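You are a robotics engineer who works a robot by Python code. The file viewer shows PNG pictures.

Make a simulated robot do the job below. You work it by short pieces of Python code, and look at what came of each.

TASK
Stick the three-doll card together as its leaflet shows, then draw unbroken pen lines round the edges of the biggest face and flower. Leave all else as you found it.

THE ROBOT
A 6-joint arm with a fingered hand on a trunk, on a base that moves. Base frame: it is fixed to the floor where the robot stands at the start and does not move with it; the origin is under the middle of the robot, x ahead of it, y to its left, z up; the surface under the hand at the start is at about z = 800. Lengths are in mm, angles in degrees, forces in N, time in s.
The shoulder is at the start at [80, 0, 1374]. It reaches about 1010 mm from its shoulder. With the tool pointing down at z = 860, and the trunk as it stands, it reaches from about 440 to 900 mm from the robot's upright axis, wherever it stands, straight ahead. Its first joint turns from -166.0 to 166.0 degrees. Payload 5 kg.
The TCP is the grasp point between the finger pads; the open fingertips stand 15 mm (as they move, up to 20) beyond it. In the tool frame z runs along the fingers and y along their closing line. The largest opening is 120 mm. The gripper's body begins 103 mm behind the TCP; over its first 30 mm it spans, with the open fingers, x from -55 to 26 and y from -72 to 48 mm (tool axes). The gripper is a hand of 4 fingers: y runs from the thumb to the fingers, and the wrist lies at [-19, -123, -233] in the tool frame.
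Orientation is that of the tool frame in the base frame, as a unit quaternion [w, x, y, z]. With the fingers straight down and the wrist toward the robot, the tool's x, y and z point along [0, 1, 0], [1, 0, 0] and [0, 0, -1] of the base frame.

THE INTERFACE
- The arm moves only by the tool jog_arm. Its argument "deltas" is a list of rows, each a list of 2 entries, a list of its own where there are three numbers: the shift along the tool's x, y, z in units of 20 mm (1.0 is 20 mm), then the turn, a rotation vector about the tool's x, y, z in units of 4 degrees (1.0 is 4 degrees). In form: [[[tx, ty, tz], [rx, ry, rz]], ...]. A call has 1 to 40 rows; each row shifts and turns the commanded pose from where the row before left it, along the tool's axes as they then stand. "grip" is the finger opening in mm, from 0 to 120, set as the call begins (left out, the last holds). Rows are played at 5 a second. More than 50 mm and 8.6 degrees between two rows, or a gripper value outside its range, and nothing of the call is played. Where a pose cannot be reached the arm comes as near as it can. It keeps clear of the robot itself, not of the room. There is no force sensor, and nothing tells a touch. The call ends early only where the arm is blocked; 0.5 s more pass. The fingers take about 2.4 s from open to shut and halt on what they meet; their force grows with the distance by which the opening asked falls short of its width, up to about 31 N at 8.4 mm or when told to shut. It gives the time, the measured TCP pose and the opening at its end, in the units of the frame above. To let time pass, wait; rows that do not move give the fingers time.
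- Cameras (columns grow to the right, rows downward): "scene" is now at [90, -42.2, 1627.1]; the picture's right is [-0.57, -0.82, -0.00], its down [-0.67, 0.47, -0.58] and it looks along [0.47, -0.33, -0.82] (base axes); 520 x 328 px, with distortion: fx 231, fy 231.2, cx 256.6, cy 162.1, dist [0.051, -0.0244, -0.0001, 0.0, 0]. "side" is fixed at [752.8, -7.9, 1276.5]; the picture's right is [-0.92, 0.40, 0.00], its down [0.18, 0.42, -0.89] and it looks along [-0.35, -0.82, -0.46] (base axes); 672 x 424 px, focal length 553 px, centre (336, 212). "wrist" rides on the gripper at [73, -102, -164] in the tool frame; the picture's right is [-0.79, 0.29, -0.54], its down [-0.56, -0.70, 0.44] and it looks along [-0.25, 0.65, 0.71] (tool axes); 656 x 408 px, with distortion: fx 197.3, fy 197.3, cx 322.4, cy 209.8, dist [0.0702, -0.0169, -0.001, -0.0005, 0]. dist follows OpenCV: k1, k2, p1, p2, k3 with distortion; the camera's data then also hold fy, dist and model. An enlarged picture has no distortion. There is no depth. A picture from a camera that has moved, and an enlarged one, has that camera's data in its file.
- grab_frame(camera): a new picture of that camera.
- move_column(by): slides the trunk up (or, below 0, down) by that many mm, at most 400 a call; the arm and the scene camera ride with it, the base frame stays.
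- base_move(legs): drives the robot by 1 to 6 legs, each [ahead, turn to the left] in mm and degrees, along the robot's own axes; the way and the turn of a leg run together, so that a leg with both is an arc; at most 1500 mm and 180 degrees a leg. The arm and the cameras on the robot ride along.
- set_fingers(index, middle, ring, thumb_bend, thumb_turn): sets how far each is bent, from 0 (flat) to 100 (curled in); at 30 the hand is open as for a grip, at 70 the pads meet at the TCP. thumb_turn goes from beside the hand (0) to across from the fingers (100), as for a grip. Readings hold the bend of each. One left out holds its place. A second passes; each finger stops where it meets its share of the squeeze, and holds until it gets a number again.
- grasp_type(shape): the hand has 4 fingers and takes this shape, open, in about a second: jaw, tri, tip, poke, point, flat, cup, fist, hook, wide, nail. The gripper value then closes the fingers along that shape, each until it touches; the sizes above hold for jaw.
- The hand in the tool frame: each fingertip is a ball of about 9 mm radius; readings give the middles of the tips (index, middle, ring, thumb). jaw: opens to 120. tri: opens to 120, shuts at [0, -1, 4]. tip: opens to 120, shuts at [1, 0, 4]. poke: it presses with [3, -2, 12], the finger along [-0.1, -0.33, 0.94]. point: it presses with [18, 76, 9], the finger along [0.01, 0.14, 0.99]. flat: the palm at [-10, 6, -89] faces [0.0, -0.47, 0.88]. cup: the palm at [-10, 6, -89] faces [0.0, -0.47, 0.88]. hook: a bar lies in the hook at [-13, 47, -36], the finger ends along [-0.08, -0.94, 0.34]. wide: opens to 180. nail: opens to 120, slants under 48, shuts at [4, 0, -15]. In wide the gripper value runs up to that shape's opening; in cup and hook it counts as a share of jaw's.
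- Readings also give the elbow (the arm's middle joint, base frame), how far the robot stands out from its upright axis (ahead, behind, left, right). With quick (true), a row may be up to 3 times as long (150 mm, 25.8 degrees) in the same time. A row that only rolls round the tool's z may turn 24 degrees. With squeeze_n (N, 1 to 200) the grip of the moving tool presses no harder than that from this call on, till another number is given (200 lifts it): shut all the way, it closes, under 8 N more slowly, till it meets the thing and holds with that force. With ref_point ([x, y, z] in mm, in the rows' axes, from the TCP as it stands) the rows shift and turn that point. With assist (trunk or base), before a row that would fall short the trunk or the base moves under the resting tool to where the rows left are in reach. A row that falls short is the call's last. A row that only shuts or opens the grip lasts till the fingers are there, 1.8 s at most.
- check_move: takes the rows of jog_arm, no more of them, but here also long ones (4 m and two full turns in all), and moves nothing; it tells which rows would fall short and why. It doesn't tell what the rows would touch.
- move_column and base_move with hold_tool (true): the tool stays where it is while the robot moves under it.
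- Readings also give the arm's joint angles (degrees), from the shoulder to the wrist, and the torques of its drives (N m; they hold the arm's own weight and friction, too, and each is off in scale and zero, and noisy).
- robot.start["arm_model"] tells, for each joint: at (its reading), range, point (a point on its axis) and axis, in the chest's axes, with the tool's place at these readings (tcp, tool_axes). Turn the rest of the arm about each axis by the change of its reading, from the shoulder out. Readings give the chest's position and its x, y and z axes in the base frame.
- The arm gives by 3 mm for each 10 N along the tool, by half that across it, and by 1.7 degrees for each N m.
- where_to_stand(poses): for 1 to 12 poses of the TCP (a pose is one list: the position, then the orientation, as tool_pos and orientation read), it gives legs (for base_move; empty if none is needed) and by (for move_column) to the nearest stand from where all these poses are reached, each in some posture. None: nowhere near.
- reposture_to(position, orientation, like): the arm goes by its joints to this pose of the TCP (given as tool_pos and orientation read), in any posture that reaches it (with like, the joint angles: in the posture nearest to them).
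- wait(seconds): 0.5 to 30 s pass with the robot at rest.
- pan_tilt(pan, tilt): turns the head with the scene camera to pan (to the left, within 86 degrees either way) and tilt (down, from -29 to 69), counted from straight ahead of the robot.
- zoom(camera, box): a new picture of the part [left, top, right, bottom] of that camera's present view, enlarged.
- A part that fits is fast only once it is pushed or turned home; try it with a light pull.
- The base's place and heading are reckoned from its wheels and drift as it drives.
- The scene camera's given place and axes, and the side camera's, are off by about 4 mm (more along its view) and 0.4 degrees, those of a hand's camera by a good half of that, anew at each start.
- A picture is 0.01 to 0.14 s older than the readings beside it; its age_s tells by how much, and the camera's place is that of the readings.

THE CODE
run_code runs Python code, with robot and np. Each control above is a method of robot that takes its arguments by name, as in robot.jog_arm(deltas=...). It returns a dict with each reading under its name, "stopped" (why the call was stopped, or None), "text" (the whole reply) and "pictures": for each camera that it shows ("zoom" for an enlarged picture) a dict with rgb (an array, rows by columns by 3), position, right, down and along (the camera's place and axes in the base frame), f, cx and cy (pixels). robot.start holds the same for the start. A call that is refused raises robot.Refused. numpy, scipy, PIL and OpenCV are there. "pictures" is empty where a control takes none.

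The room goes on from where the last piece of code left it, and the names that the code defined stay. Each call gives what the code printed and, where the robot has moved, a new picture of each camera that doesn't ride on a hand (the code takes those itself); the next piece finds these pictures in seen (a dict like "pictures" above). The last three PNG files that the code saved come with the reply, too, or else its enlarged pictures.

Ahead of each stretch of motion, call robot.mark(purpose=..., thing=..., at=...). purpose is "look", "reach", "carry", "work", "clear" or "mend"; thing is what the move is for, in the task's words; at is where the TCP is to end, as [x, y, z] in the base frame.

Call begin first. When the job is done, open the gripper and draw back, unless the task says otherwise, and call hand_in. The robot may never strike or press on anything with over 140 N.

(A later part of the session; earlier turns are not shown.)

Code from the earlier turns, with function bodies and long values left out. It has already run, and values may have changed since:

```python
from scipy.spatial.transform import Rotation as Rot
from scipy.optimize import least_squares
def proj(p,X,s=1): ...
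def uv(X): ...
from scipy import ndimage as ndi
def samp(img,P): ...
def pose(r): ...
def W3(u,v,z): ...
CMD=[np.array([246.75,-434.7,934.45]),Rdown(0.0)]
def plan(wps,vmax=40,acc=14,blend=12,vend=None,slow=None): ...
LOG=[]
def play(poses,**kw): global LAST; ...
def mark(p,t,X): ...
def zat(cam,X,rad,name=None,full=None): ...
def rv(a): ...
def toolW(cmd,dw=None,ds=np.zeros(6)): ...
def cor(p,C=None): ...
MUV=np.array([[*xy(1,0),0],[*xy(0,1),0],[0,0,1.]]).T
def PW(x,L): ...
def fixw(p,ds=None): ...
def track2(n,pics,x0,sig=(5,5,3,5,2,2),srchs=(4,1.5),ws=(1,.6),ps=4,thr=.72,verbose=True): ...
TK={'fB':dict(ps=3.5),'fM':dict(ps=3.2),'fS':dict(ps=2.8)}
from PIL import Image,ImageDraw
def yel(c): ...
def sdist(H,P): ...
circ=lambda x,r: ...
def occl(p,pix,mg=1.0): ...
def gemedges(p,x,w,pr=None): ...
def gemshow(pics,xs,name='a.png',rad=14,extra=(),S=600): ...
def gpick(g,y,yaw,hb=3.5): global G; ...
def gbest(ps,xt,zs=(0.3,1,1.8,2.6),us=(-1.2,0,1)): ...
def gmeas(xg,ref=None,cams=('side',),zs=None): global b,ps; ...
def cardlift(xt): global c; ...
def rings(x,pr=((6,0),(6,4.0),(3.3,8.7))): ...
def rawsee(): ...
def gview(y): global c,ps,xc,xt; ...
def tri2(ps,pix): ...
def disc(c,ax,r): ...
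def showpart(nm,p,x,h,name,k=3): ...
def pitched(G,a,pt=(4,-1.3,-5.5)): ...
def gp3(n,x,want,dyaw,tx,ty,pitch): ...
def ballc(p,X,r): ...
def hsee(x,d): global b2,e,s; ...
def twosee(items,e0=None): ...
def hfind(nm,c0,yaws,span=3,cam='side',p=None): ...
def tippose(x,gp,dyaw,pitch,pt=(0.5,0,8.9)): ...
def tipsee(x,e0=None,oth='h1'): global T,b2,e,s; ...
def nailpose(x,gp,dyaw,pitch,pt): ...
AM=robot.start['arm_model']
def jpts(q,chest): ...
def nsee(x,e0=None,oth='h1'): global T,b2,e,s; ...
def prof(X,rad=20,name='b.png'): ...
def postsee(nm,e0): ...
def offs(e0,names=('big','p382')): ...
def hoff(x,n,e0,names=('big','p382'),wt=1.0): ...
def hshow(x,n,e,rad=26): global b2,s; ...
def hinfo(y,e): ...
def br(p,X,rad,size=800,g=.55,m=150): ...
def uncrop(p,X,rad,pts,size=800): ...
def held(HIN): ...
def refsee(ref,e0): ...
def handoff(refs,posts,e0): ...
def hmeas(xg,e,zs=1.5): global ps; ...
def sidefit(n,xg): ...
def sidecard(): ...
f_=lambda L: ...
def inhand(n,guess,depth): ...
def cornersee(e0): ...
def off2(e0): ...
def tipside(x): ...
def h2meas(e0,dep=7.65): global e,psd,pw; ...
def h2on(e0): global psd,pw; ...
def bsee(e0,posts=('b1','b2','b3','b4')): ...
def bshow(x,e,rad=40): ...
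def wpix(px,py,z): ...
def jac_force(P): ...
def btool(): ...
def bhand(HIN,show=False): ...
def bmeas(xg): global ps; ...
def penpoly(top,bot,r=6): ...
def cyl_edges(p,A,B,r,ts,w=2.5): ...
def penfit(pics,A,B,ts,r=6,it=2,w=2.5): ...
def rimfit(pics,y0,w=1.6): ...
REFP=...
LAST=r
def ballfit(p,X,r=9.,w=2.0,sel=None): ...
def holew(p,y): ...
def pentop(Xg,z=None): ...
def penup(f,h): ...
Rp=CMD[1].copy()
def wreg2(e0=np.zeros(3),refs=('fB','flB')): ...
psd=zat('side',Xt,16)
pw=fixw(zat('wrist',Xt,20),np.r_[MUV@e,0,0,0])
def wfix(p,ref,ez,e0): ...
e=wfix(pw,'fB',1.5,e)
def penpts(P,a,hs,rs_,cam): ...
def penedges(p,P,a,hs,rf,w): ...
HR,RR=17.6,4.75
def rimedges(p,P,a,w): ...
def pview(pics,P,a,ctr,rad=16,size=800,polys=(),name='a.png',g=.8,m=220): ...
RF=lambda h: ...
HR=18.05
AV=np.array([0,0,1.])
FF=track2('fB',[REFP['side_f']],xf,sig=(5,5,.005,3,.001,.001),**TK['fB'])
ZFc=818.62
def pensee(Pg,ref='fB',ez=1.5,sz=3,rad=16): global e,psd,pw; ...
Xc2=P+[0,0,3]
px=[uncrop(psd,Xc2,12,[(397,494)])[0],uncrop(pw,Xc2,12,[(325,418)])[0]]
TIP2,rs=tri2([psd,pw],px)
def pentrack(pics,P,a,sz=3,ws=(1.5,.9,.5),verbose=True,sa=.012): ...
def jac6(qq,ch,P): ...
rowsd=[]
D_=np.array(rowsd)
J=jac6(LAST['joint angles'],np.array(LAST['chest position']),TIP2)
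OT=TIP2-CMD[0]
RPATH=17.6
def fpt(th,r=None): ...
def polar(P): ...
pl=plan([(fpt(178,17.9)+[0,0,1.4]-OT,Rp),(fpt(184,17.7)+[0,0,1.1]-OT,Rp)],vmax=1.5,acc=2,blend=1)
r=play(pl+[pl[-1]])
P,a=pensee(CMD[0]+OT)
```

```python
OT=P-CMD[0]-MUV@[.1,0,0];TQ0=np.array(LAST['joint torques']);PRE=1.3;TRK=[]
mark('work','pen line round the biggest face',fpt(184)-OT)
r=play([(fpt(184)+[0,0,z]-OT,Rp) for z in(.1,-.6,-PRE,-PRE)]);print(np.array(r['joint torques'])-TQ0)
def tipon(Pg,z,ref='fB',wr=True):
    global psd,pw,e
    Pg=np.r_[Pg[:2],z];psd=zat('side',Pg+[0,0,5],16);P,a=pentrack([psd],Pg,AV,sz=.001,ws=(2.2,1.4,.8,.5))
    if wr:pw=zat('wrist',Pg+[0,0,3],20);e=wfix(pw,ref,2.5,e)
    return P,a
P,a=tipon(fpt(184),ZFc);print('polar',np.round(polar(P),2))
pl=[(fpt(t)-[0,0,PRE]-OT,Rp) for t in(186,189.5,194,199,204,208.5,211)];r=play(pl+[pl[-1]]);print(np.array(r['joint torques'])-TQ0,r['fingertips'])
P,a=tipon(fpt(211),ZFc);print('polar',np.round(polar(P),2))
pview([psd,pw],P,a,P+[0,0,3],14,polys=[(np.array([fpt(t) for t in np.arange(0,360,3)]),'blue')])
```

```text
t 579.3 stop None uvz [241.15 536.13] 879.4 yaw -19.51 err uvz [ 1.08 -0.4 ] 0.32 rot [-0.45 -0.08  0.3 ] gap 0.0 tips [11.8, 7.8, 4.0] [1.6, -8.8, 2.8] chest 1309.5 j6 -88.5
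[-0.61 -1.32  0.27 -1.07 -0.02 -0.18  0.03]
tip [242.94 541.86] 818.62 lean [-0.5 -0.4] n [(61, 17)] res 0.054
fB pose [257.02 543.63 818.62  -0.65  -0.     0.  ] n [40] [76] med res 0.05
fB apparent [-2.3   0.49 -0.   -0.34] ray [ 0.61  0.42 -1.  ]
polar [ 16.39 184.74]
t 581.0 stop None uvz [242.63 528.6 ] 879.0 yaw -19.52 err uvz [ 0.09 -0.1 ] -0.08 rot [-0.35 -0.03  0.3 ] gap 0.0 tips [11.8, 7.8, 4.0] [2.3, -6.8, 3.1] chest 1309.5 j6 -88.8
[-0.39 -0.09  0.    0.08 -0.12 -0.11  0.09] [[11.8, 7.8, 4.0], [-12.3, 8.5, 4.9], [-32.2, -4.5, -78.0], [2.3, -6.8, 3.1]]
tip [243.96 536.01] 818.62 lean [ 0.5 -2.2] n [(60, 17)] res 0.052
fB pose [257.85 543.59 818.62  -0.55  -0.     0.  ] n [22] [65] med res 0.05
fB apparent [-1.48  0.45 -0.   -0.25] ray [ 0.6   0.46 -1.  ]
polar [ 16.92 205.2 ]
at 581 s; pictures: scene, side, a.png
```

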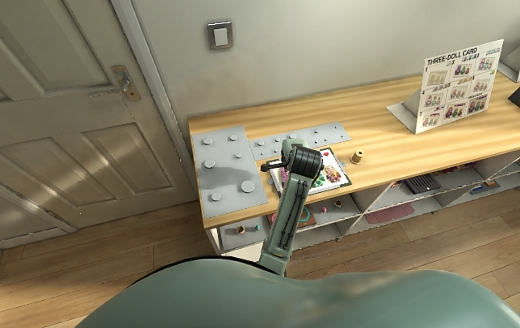

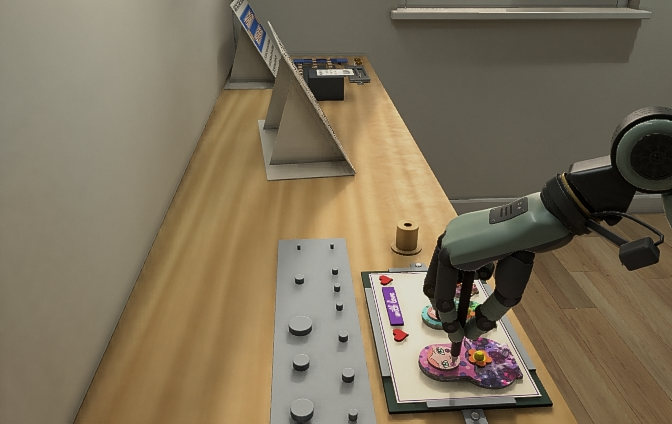

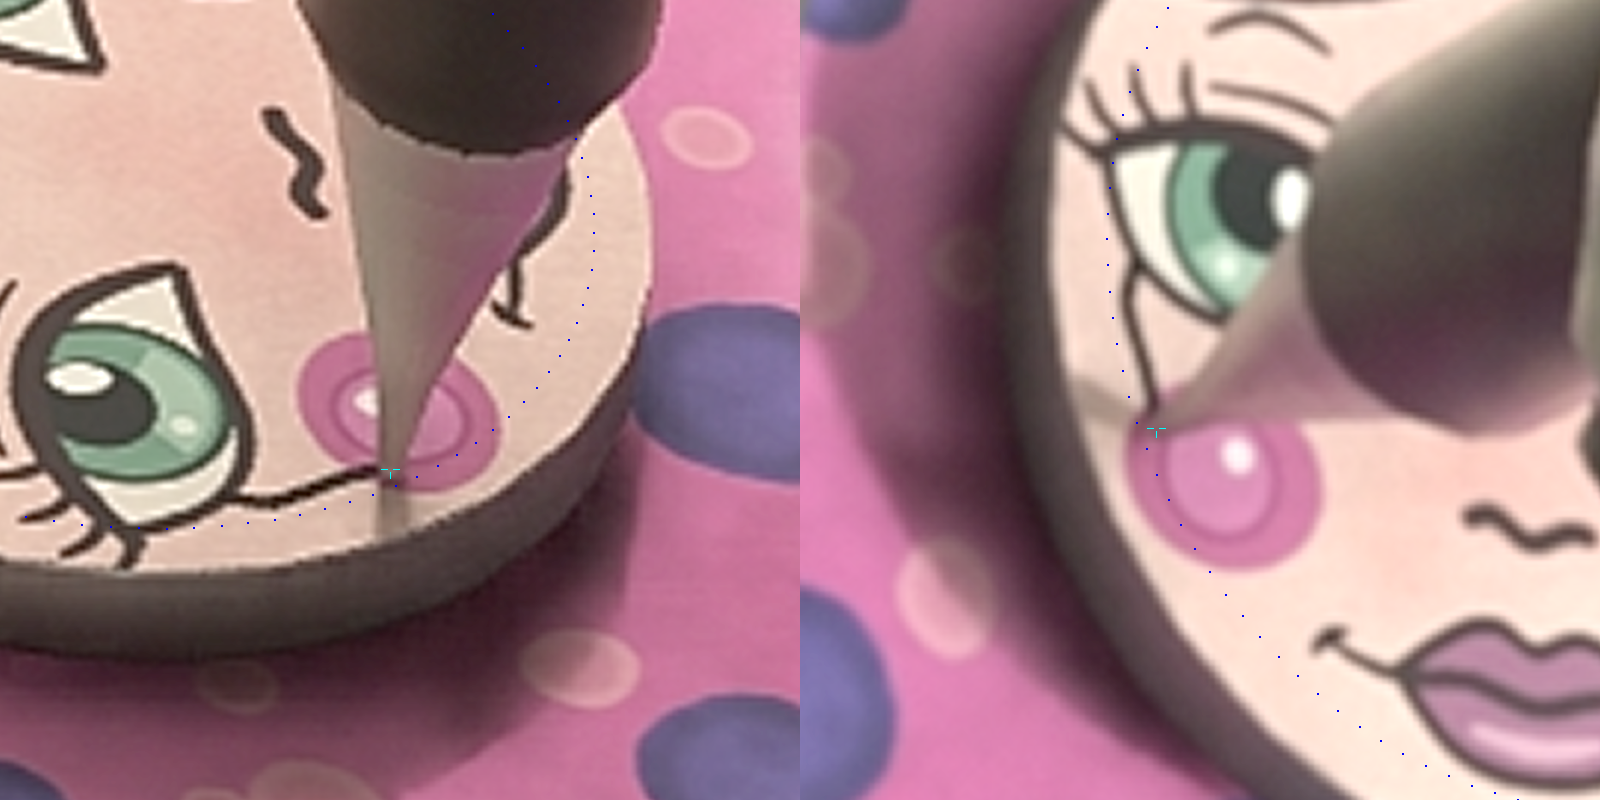

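```python
e=handoff(('fB','flB'),('big',),e);T=toolW(CMD);print('tip in tool',T[1].T@(P-T[0]-MUV@e))
Xg=T[0]+MUV@e-[0,0,4];s1=zat('side',Xg+[0,0,20],62);w1=fixw(zat('wrist',Xg,32),np.r_[MUV@e,0,0,0])
Image.fromarray(np.hstack([br(s1,Xg+[0,0,15],66,850,.45,130),br(w1,Xg,34,850,.45,130)])).save('a.png')
```

```text
fB pose [257.84 543.6  818.62  -0.48  -0.     0.  ] n [22] [64] med res 0.05
fB apparent [-1.49  0.45 -0.   -0.18] ray [ 0.6   0.46 -1.  ]
flB pose [259.07 499.09 814.62  -0.18  -0.     0.  ] n [] [221] med res 0.04
flB apparent [-1.73  0.63 -0.   -0.13] ray [ 0.6   0.24 -1.  ]
big apparent [-2.22 -3.38] 0.15 ray [ 0.96  1.21 -1.  ]
e [-1.06 -1.77  3.98] res [-0.15  0.5  -0.41 -0.18  0.56 -0.32]
tip in tool [ 0.42  3.59 64.03]
at 581 s; pictures: a.png
```

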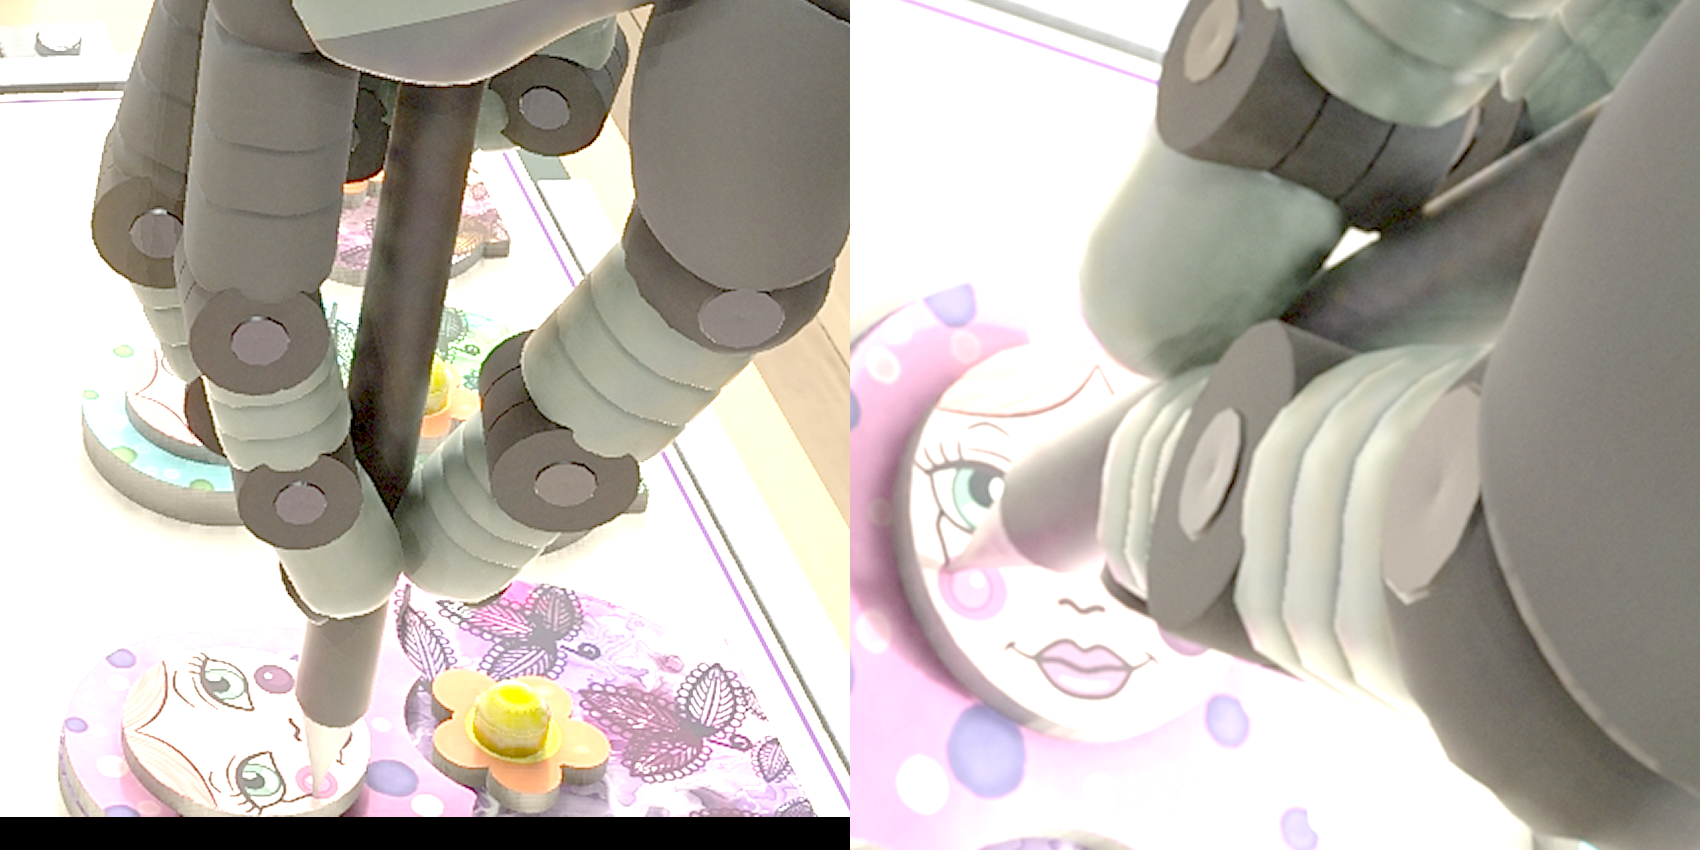

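```python
def tang(th):return MUV@np.array([-np.sin(np.radians(th)),np.cos(np.radians(th)),0])
def radial(th):return MUV@np.array([np.cos(np.radians(th)),np.sin(np.radians(th)),0])
RPATH=17.9;LAG=1.8
def fseg(th0,th1,P,gain=.8,step=1.5,blend=3.5,pre=None):
    """draw the face's circle from the measured tip P (angle th0) on to th1"""
    global BIAS,PRE
    nom=lambda t:fpt(t)+LAG*tang(t)-OT
    b0=CMD[0]-nom(th0);b0[2]=0;err=fpt(th0)-P;err[2]=0;b1=b0+gain*err
    z0=PRE;PRE=PRE if pre is None else pre
    S=np.radians(th1-th0)*RPATH;k=int(np.ceil(S/step));ss=np.arange(1,k+1)/k*S;pl=[]
    for s_ in ss:
        t=th0+np.degrees(s_/RPATH);f=min(1,s_/blend);pl.append((nom(t)+b0+(b1-b0)*f-[0,0,z0+(PRE-z0)*f],Rp))
    r=play(pl+[pl[-1]]);print(' bias',uv(b1).round(2),'dtau',np.array(r['joint torques'])-TQ0,r['fingertips'][1])
    P,a=tipon(fpt(th1),ZFc);pr=polar(P);print(' polar',np.round(pr,2));TRK.append((th1,uv(CMD[0]),uv(P),np.degrees(uv(a))));return P,a
P,a=fseg(polar(P)[1],235,P)
FD=[(np.array([fpt(t) for t in np.arange(0,360,3)]),'blue')];pview([psd,pw],P,a,P+[0,0,3],16,polys=FD)
```

```text
t 582.8 stop None uvz [249.58 522.35] 879.2 yaw -19.52 err uvz [1.11 0.42] 0.12 rot [-0.35 -0.03  0.3 ] gap 0.0 tips [11.8, 7.8, 4.0] [2.3, -6.8, 3.1] chest 1309.5 j6 -89.2
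 bias [-0.36 -0.15] dtau [ 0.17 -0.29  0.43 -0.84  0.22 -0.15 -0.02] [-12.3, 8.5, 4.9]
tip [249.3 528.7] 818.62 lean [ 1.1 -1.9] n [(65, 17)] res 0.061
fB pose [257.54 543.52 818.62  -0.55  -0.     0.  ] n [34] [63] med res 0.04
fB apparent [-1.78  0.38 -0.   -0.25] ray [ 0.57  0.49 -1.  ]
 polar [ 17.61 235.51]
at 583 s; pictures: scene, side, a.png
```

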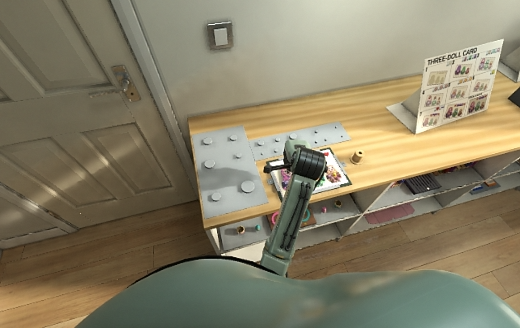

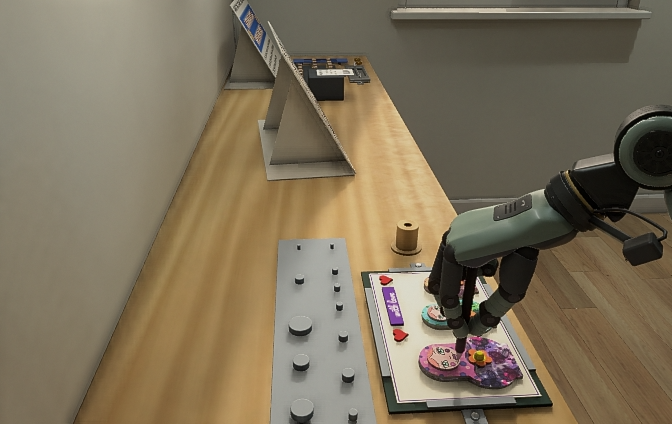

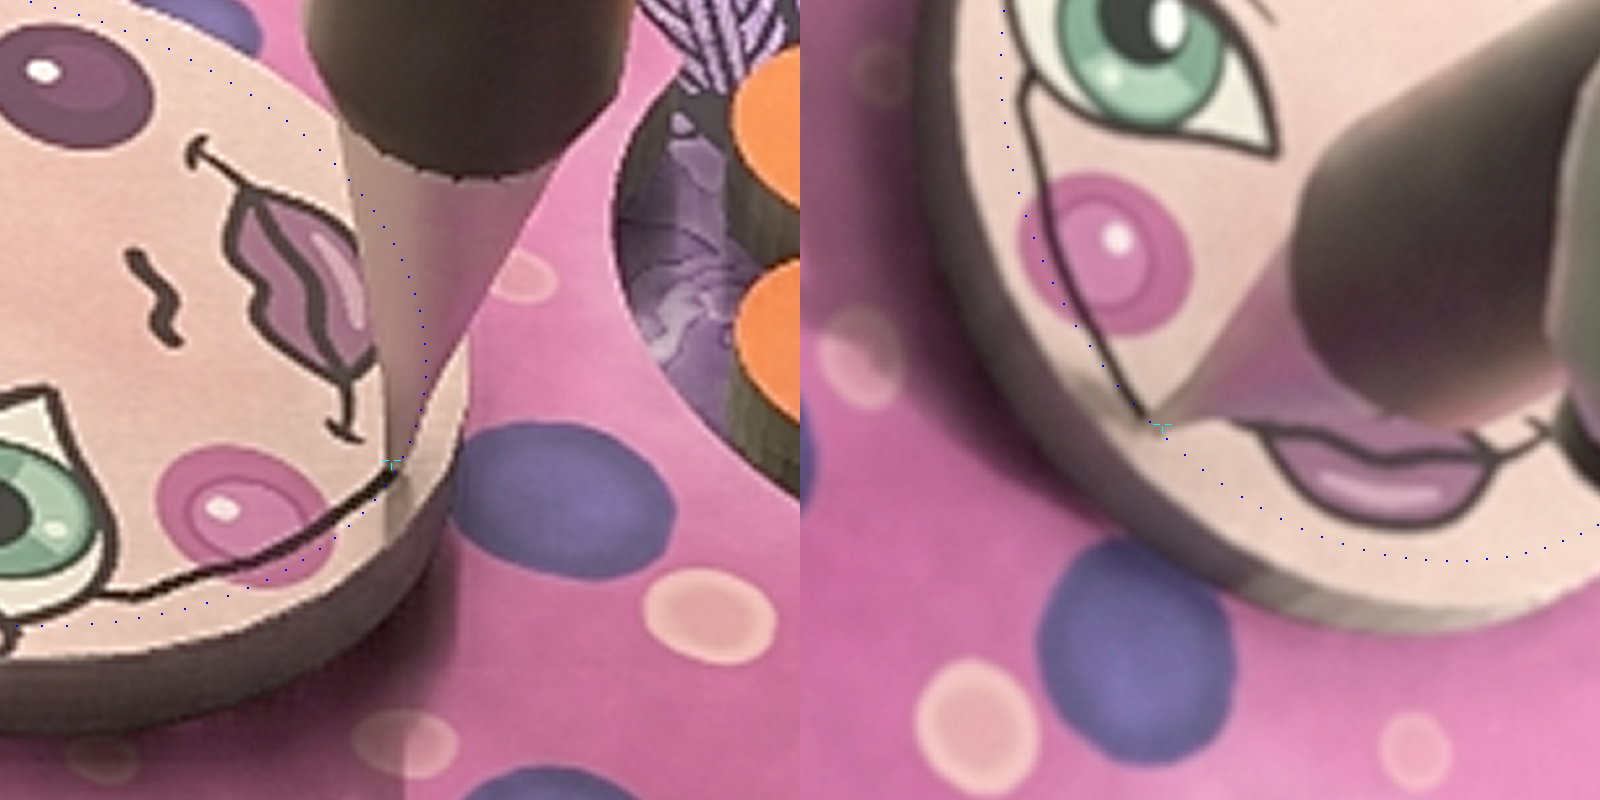

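```python
def tipon(Pg,z,ref='fB',wr=True):
    global psd,pw,e
    Pg=np.r_[Pg[:2],z+.45];psd=zat('side',Pg+[0,0,5],16);P,a=pentrack([psd],Pg,AV,sz=.001,ws=(2.2,1.4,.8,.5),sa=.03);P[2]=z
    if wr:pw=zat('wrist',Pg+[0,0,3],20);e=wfix(pw,ref,2.5,e)
    return P,a
P,a=tipon(P,ZFc,wr=False);print(polar(P))
for th1 in(268,300):
    P,a=fseg(polar(P)[1],th1,P,gain=.6)
    if abs(polar(P)[0]-RPATH)>.7:break
pview([psd,pw],P,a,P+[0,0,3],20,polys=FD)
```

```text
tip [248.73 528.93] 819.07 lean [ 1.4 -2. ] n [(64, 17)] res 0.066
(np.float64(17.756247272379788), np.float64(233.56214858366718))
t 584.8 stop None uvz [258.2  519.54] 878.9 yaw -19.52 err uvz [-0.58  0.16] -0.18 rot [-0.35 -0.03  0.3 ] gap 0.0 tips [11.8, 7.8, 4.0] [2.3, -6.8, 3.1] chest 1309.5 j6 -89.1
 bias [-0.02 -0.44] dtau [ 0.08 -1.93  0.13 -0.7  -0.14 -0.06 -0.01] [-12.3, 8.5, 4.9]
tip [256.22 525.16] 819.07 lean [2.3 0.3] n [(64, 17)] res 0.037
fB pose [258.8  543.57 818.62  -0.57  -0.     0.  ] n [64] [82] med res 0.04
fB apparent [-0.52  0.43 -0.   -0.27] ray [ 0.53  0.5  -1.  ]
 polar [ 18.31 260.39]
t 587.0 stop None uvz [270.8  522.57] 878.6 yaw -19.52 err uvz [ 0.26 -0.39] -0.48 rot [-0.29  0.13  0.3 ] gap 0.3 tips [11.7, 7.4, 4.8] [2.3, -6.8, 3.1] chest 1309.5 j6 -88.8
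 bias [ 2.41 -0.2 ] dtau [-0.35  1.86  0.95  0.64  0.03  0.11  0.14] [-11.5, 10.5, 3.9]
tip [271.17 527.05] 819.07 lean [-0.6  1.8] n [(66, 17)] res 0.027
fB pose [258.13 544.62 818.62  -0.65  -0.     0.  ] n [84] [86] med res 0.03
fB apparent [-1.19  1.48 -0.   -0.34] ray [ 0.47  0.48 -1.  ]
 polar [ 20.07 306.34]
at 587 s; pictures: scene, side, a.png
```

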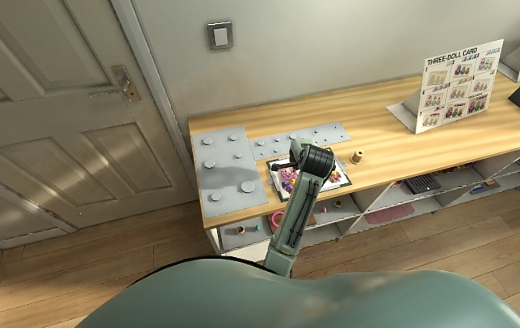

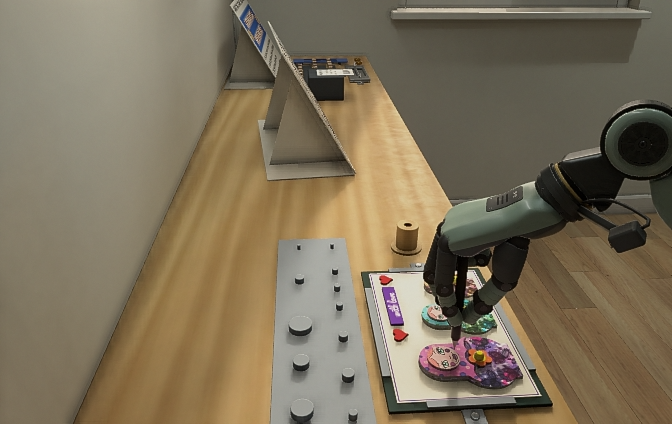

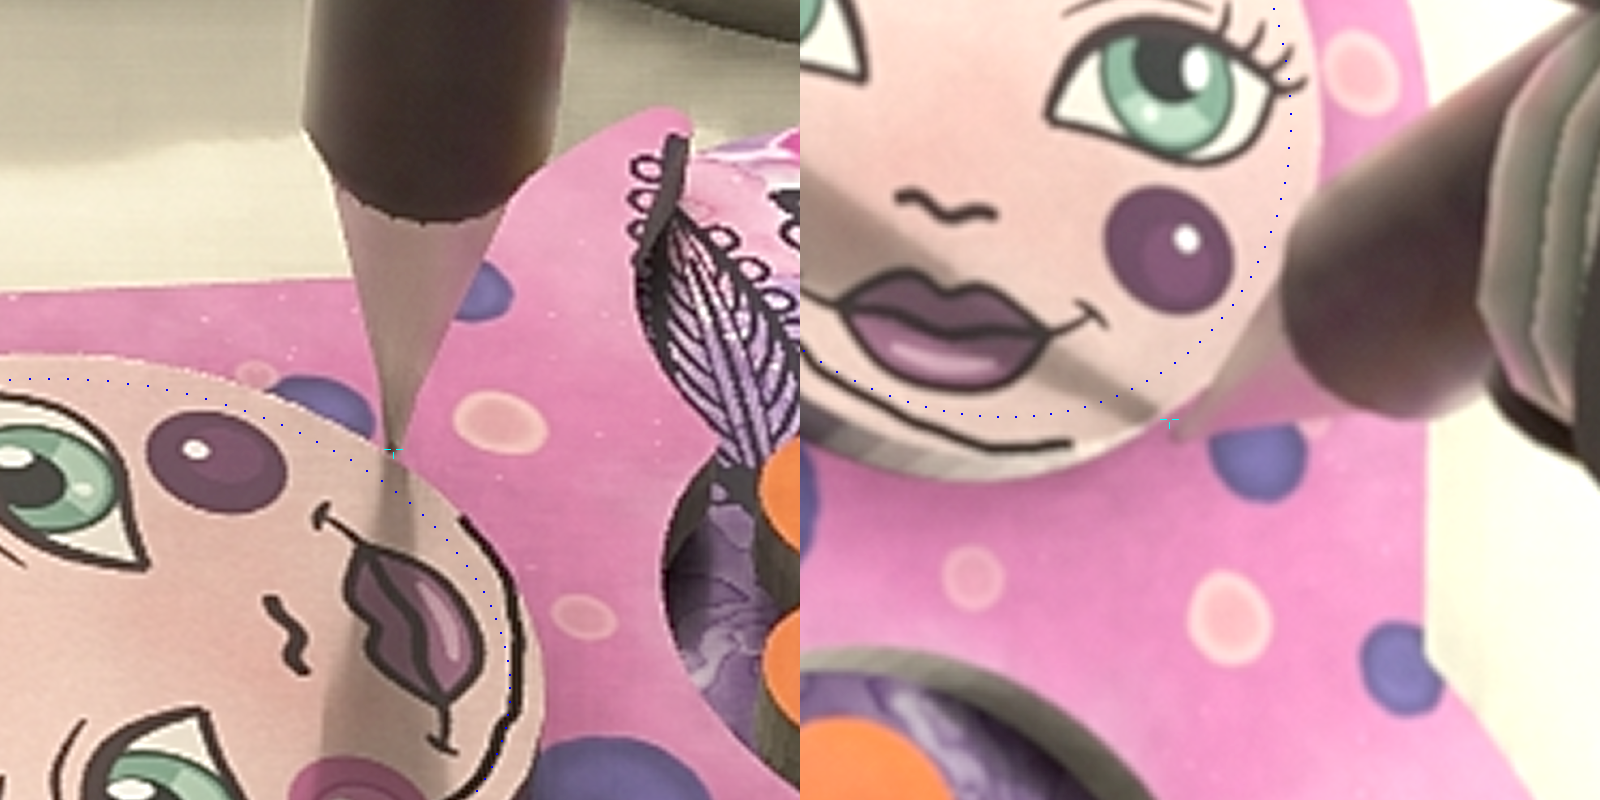

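```python
def rect(p,x,rad,px=20):
    g=np.arange(-rad,rad,1/px);U,V=np.meshgrid(g,-g);return samp(p['rgb'],proj(cor(p),PW(x,np.stack([U,V],-1)))).astype(float)
def polarimg(p,x,rs,ths):
    L=rs[None,:,None]*np.stack([np.cos(np.radians(ths)),np.sin(np.radians(ths))],-1)[:,None];return samp(p['rgb'],proj(cor(p),W3(x[0]+L[...,0],x[1]+L[...,1],x[2]))).astype(float)
def inkface(p,ths=np.arange(0,360,3.)):
    xq=track2('fB',[p],FF,sig=(2,2,.005,.3,.001,.001),verbose=False,**TK['fB']);rs=np.arange(15,19.6,.05)
    A=polarimg(p,xq,rs,ths).mean(-1);B=polarimg(REFP['side_f'],FF,rs,ths).mean(-1);q=A/(B+5);q/=np.percentile(q,75,axis=1)[:,None];q=ndi.gaussian_filter1d(q,2,axis=1)
    return xq,np.c_[ths,rs[q.argmin(1)],q.min(1)]
p=zat('side',W3(*FF[:3]),24);xq,ink=inkface(p);print('face moved',(xq-FF)[:4]);print(ink[(ink[:,0]>=177)&(ink[:,0]<=303)].round(2).tolist())
Image.fromarray(np.clip(rect(p,xq,23)*1.15,0,255).astype(np.uint8)).save('a.png')
P,a=pensee(np.r_[P[:2],817.8],ez=1.5);print(polar(P),P[2]-ZFc,uv(P-CMD[0]),(P-CMD[0])[2])
```

```text
face moved [ 0.09  0.01  0.   -0.02]
[[177.0, 17.4, 0.8], [180.0, 17.1, 0.76], [183.0, 16.6, 0.73], [186.0, 16.45, 0.23], [189.0, 16.75, 0.23], [192.0, 16.8, 0.17], [195.0, 16.65, 0.18], [198.0, 16.6, 0.22], [201.0, 16.6, 0.29], [204.0, 16.75, 0.39], [207.0, 17.0, 0.4], [210.0, 16.95, 0.39], [213.0, 17.05, 0.37], [216.0, 17.05, 0.41], [219.0, 17.2, 0.33], [222.0, 17.3, 0.21], [225.0, 17.35, 0.16], [228.0, 17.55, 0.18], [231.0, 17.65, 0.17], [234.0, 17.8, 0.18], [237.0, 17.8, 0.18], [240.0, 17.8, 0.19], [243.0, 17.75, 0.18], [246.0, 17.8, 0.17], [249.0, 18.15, 0.18], [252.0, 18.2, 0.2], [255.0, 18.25, 0.19], [258.0, 18.3, 0.19], [261.0, 18.4, 0.18], [264.0, 18.55, 0.19], [267.0, 18.7, 0.21], [270.0, 18.8, 0.19], [273.0, 19.0, 0.2], [276.0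, 19.25, 0.22], [279.0, 19.35, 0.19], [282.0, 19.35, 0.23], [285.0, 19.35, 0.22], [288.0, 19.3, 0.23], [291.0, 19.4, 0.5], [294.0, 16.0, 0.61], [297.0, 16.45, 0.59], [300.0, 17.55, 0.56], [303.0, 19.2, 0.51]]
fB pose [258.13 544.62 818.62  -0.64  -0.     0.  ] n [84] [86] med res 0.03
fB apparent [-1.19  1.48 -0.   -0.34] ray [ 0.47  0.48 -1.  ]
tip [272.18 526.71] 817.8 lean [0.4 1.1] n [(66, 17), (38, 17)] res 0.064
   hand off [ 0.49 -2.2   1.5 ] tip in tool [ 0.57  0.4  62.02]
(np.float64(20.951151091108947), np.float64(308.02003551667633)) -0.8160587974365399 [1.64 3.74] -61.27964145793169
at 587 s; pictures: a.png
```

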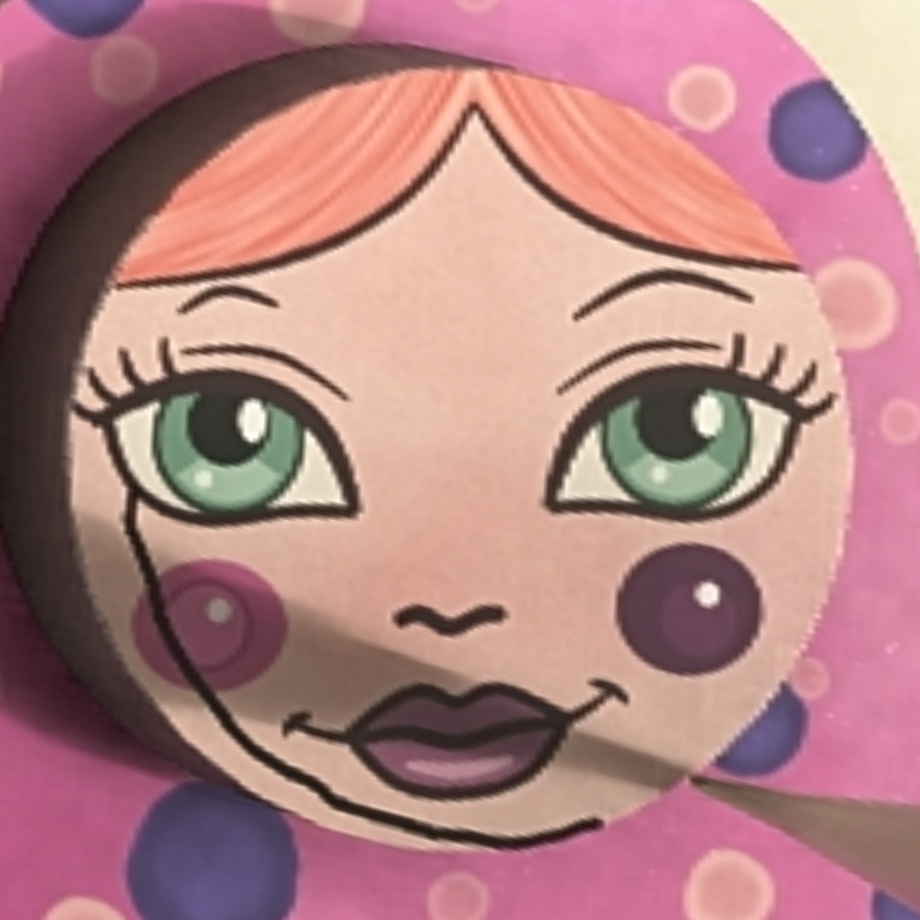

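```python
OT=P-CMD[0];mark('mend','pen line round the biggest face',fpt(263,18.4)-OT)
c_=CMD[0].copy();pl=[(c_+[0,0,1.3],Rp),(c_+[0,0,2.8],Rp)];sv=list(CMD);CMD[:]=pl[-1]
pl+=plan([(fpt(262,18.3)+[0,0,2.2]-OT,Rp),(fpt(262,18.3)+[0,0,1.3]-OT,Rp)],vmax=5,acc=3,blend=.6);CMD[:]=sv
r=play(pl+[pl[-1]]);TQ0=np.array(r['joint torques']);print(TQ0)
P,a=pensee(CMD[0]+OT);print(np.round(polar(P),2),P[2]-ZFc,uv(P-CMD[0]),(P-CMD[0])[2])
pview([psd,pw],P,a,P+[0,0,3],12,polys=FD)
```

```text
t 588.7 stop None uvz [255.05 520.66] 878.5 yaw -19.51 err uvz [-0.04 -0.69] -2.7 rot [-0.4   0.08  0.3 ] gap 0.3 tips [11.7, 7.4, 4.8] [2.3, -6.8, 3.1] chest 1309.5 j6 -89.3
[ 0.03 19.34 -0.33 10.25  0.8   0.87  0.03]
fB pose [257.98 544.35 818.62  -0.54  -0.     0.  ] n [63] [90] med res 0.03
fB apparent [-1.34  1.2  -0.   -0.23] ray [ 0.54  0.49 -1.  ]
tip [256.96 525.62] 819.57 lean [0.4 1. ] n [(64, 17), (31, 17)] res 0.068
   hand off [ 0.53 -1.93  1.5 ] tip in tool [ 0.48  0.64 62.45]
[ 17.74 262.52] 0.9492648658284679 [1.88 4.28] -61.630376592103175
at 589 s; pictures: scene, side, a.png
```

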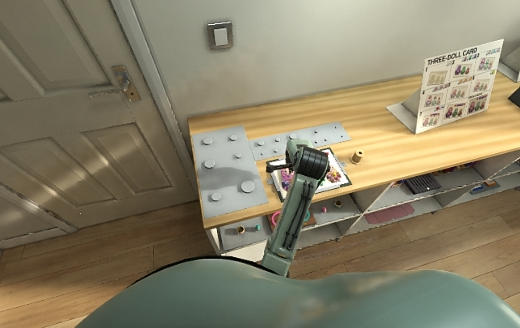

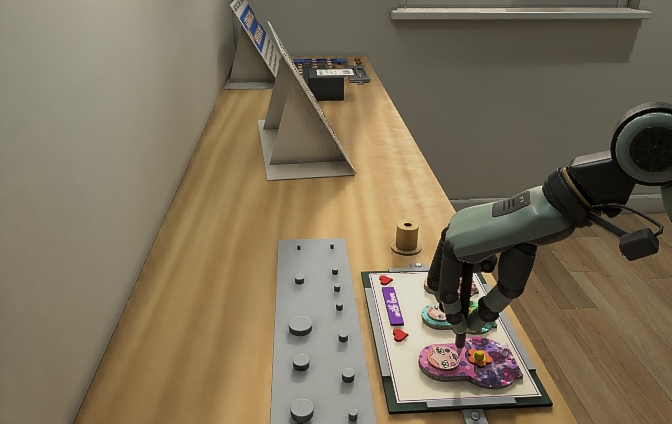

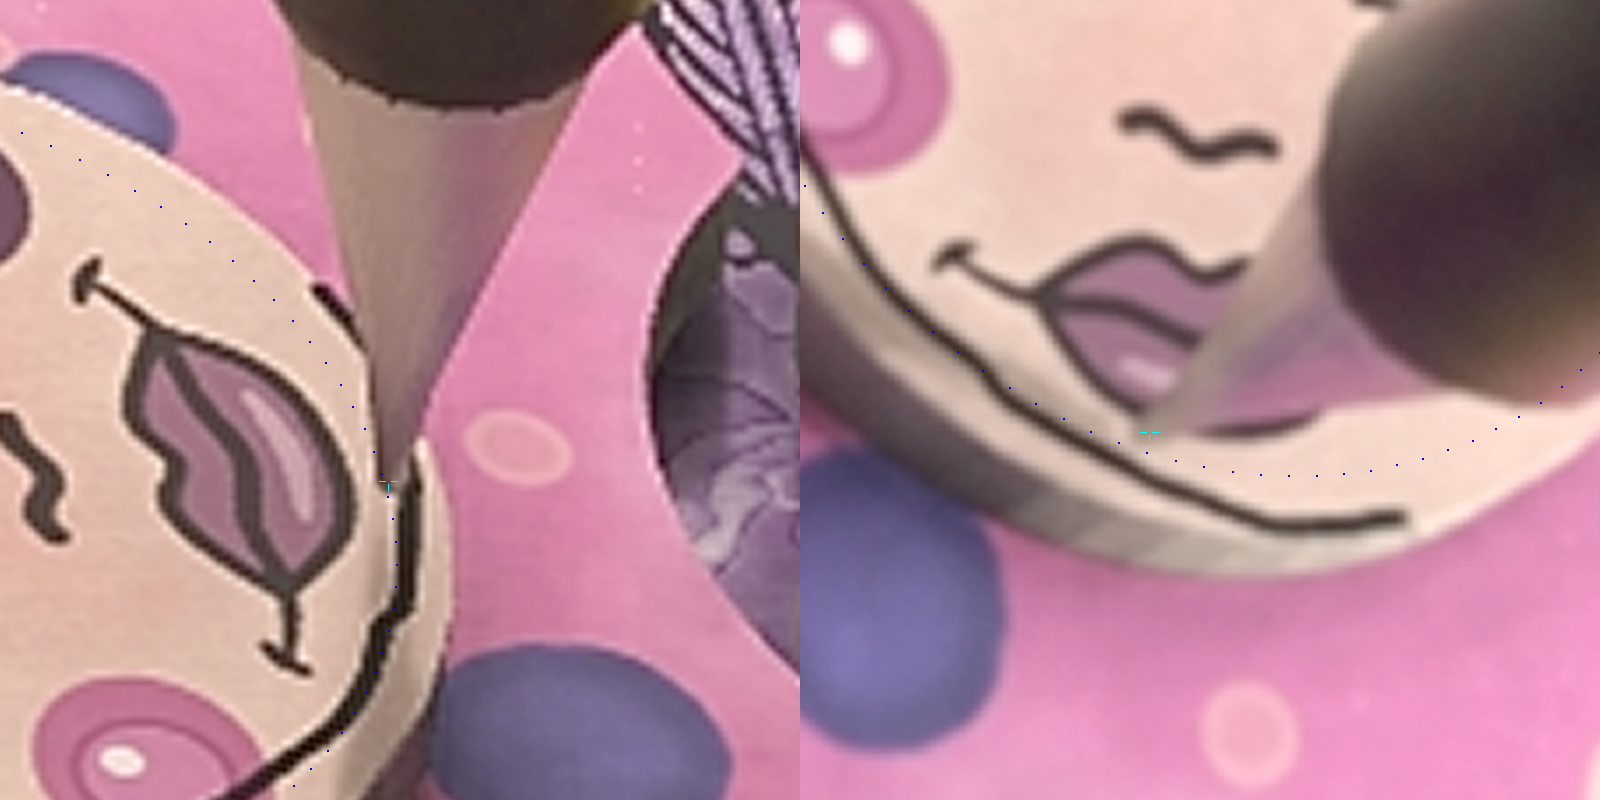

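```python
OT=P-CMD[0];tg=fpt(262,18.4);PRE=1.3;mark('work','pen line round the biggest face',fpt(228)-OT)
r=play([(tg+[0,0,z]-OT,Rp) for z in(.7,0,-.7,-PRE,-PRE)]);print(np.array(r['joint torques'])-TQ0)
P,a=tipon(tg,ZFc);print(np.round(polar(P),2),uv(P-CMD[0]))
pview([psd,pw],P,a,P+[0,0,3],12,polys=FD)
```

```text
t 590.2 stop None uvz [257.72 521.49] 878.7 yaw -19.51 err uvz [2.89 0.77] -0.25 rot [-0.4   0.08  0.3 ] gap 0.3 tips [10.8, 8.3, 4.6] [2.3, -6.8, 3.1] chest 1309.5 j6 -89.0
[ 0.5  -0.85  0.1  -1.13 -0.31 -0.17  0.08]
tip [256.47 524.66] 819.07 lean [0.1 2.2] n [(62, 17)] res 0.049
fB pose [257.22 543.31 818.62  -0.58  -0.     0.  ] n [62] [78] med res 0.04
fB apparent [-2.11  0.17 -0.   -0.28] ray [ 0.54  0.49 -1.  ]
[ 18.76 261.4 ] [1.63 3.94]
at 590 s; pictures: scene, side, a.png
```

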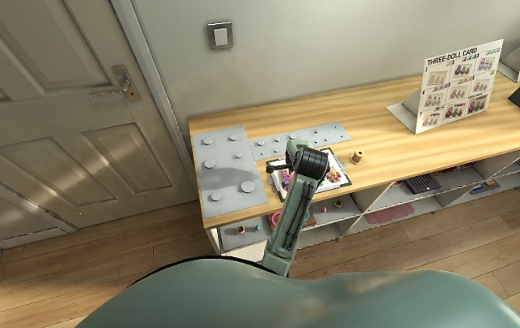

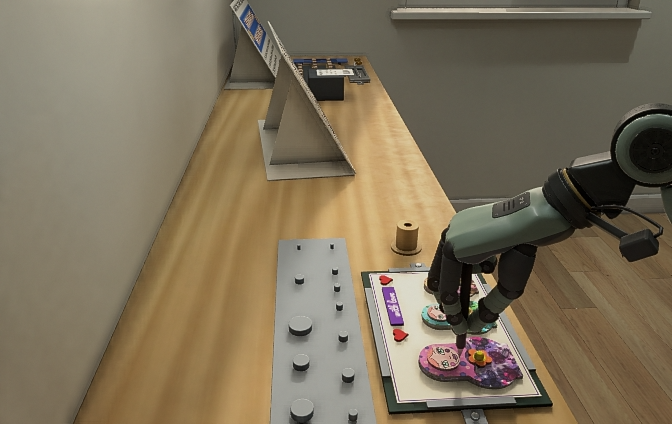

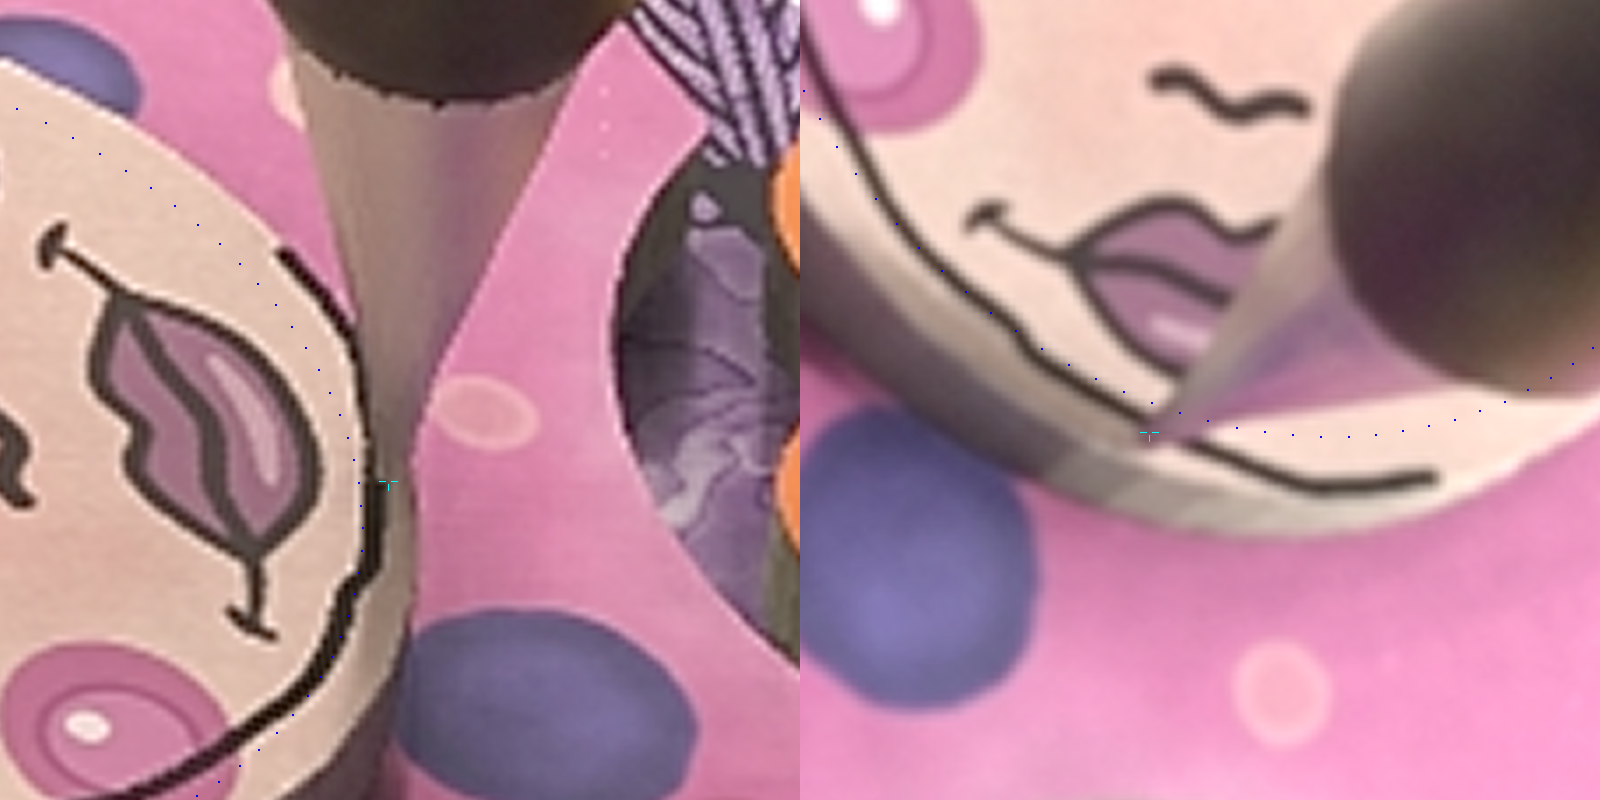

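```python
OT=MUV@np.array([1.95,4.55,-61.63]);RPATH=17.7;LAG=3.0;BIAS=np.zeros(3);THC=262.
def fseg(th1,P,gain=.5,step=1.5,blend=3.0,pre=None,first=False):
    global BIAS,PRE,THC
    nom=lambda t:fpt(t)+LAG*tang(t)-OT
    rr,tt=polar(P);b0=CMD[0]-nom(THC);b0[2]=0
    if not first:BIAS=BIAS*.85+gain*(RPATH-rr)*radial(tt)
    z0=PRE;PRE=PRE if pre is None else pre
    S=np.radians(th1-THC)*RPATH;k=int(np.ceil(S/step));pl=[]
    if first:pl=[(nom(THC)+b0*f-[0,0,z0],Rp) for f in(.6,.15)];b0=b0*.15
    for s_ in np.arange(1,k+1)/k*S:
        t=THC+np.degrees(s_/RPATH);f=min(1,s_/blend);pl.append((nom(t)+b0+(BIAS-b0)*f-[0,0,z0+(PRE-z0)*f],Rp))
    r=play(pl+[pl[-1]]);THC=th1;print(' bias',uv(BIAS).round(2),'dtau',np.array(r['joint torques'])-TQ0)
    P,a=tipon(fpt(th1),ZFc);pr=polar(P);car=CMD[0]+OT;print(' polar',np.round(pr,2),'lag',np.round([(car-P)@tang(pr[1]),(car-P)@radial(pr[1])],2));TRK.append((th1,uv(CMD[0]),uv(P),np.degrees(uv(a)),e.copy()));return P,a
FD=[(np.array([fpt(t) for t in np.arange(0,360,3)]),'blue')]
for i,th1 in enumerate((288,316)):
    P,a=fseg(th1,P,first=i==0)
    if abs(polar(P)[0]-RPATH)>.8:break
pview([psd,pw],P,a,P+[0,0,3],20,polys=FD)
```

```text
t 592.2 stop None uvz [266.57 522.25] 877.8 yaw -19.52 err uvz [ 0.92 -0.5 ] -1.15 rot [-0.35 -0.03  0.3 ] gap 0.3 tips [12.3, 8.7, 4.1] [2.3, -5.3, 2.4] chest 1309.5 j6 -88.9
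 bias [-0.  0.] dtau [ 0.12  0.34  0.06 -0.17 -0.23  0.1  -0.06]
tip [263.07 525.84] 819.07 lean [3.5 3.4] n [(66, 17)] res 0.026
fB pose [257.74 544.21 818.62  -0.59  -0.     0.  ] n [79] [76] med res 0.04
fB apparent [-1.58  1.07 -0.   -0.29] ray [ 0.49  0.48 -1.  ]
 polar [ 17.78 282.32] lag [ 4.74 -0.46]
t 593.7 stop None uvz [272.62 527.98] 878.3 yaw -19.52 err uvz [ 0.49 -0.59] -0.65 rot [-0.29  0.13  0.3 ] gap 0.4 tips [12.4, 8.4, 4.8] [1.6, -5.9, 1.7] chest 1309.5 j6 -88.6
 bias [-0.01  0.04] dtau [ 0.38  0.68  0.42 -0.77 -0.17  0.08 -0.01]
tip [269.34 530.45] 819.07 lean [3.5 4.6] n [(65, 17)] res 0.046
fB pose [257.97 544.34 818.62  -0.61  -0.     0.  ] n [73] [81] med res 0.05
fB apparent [-1.35  1.2  -0.   -0.3 ] ray [ 0.46  0.46 -1.  ]
 polar [ 16.25 308.28] lag [5.37 0.85]
at 594 s; pictures: scene, side, a.png
```

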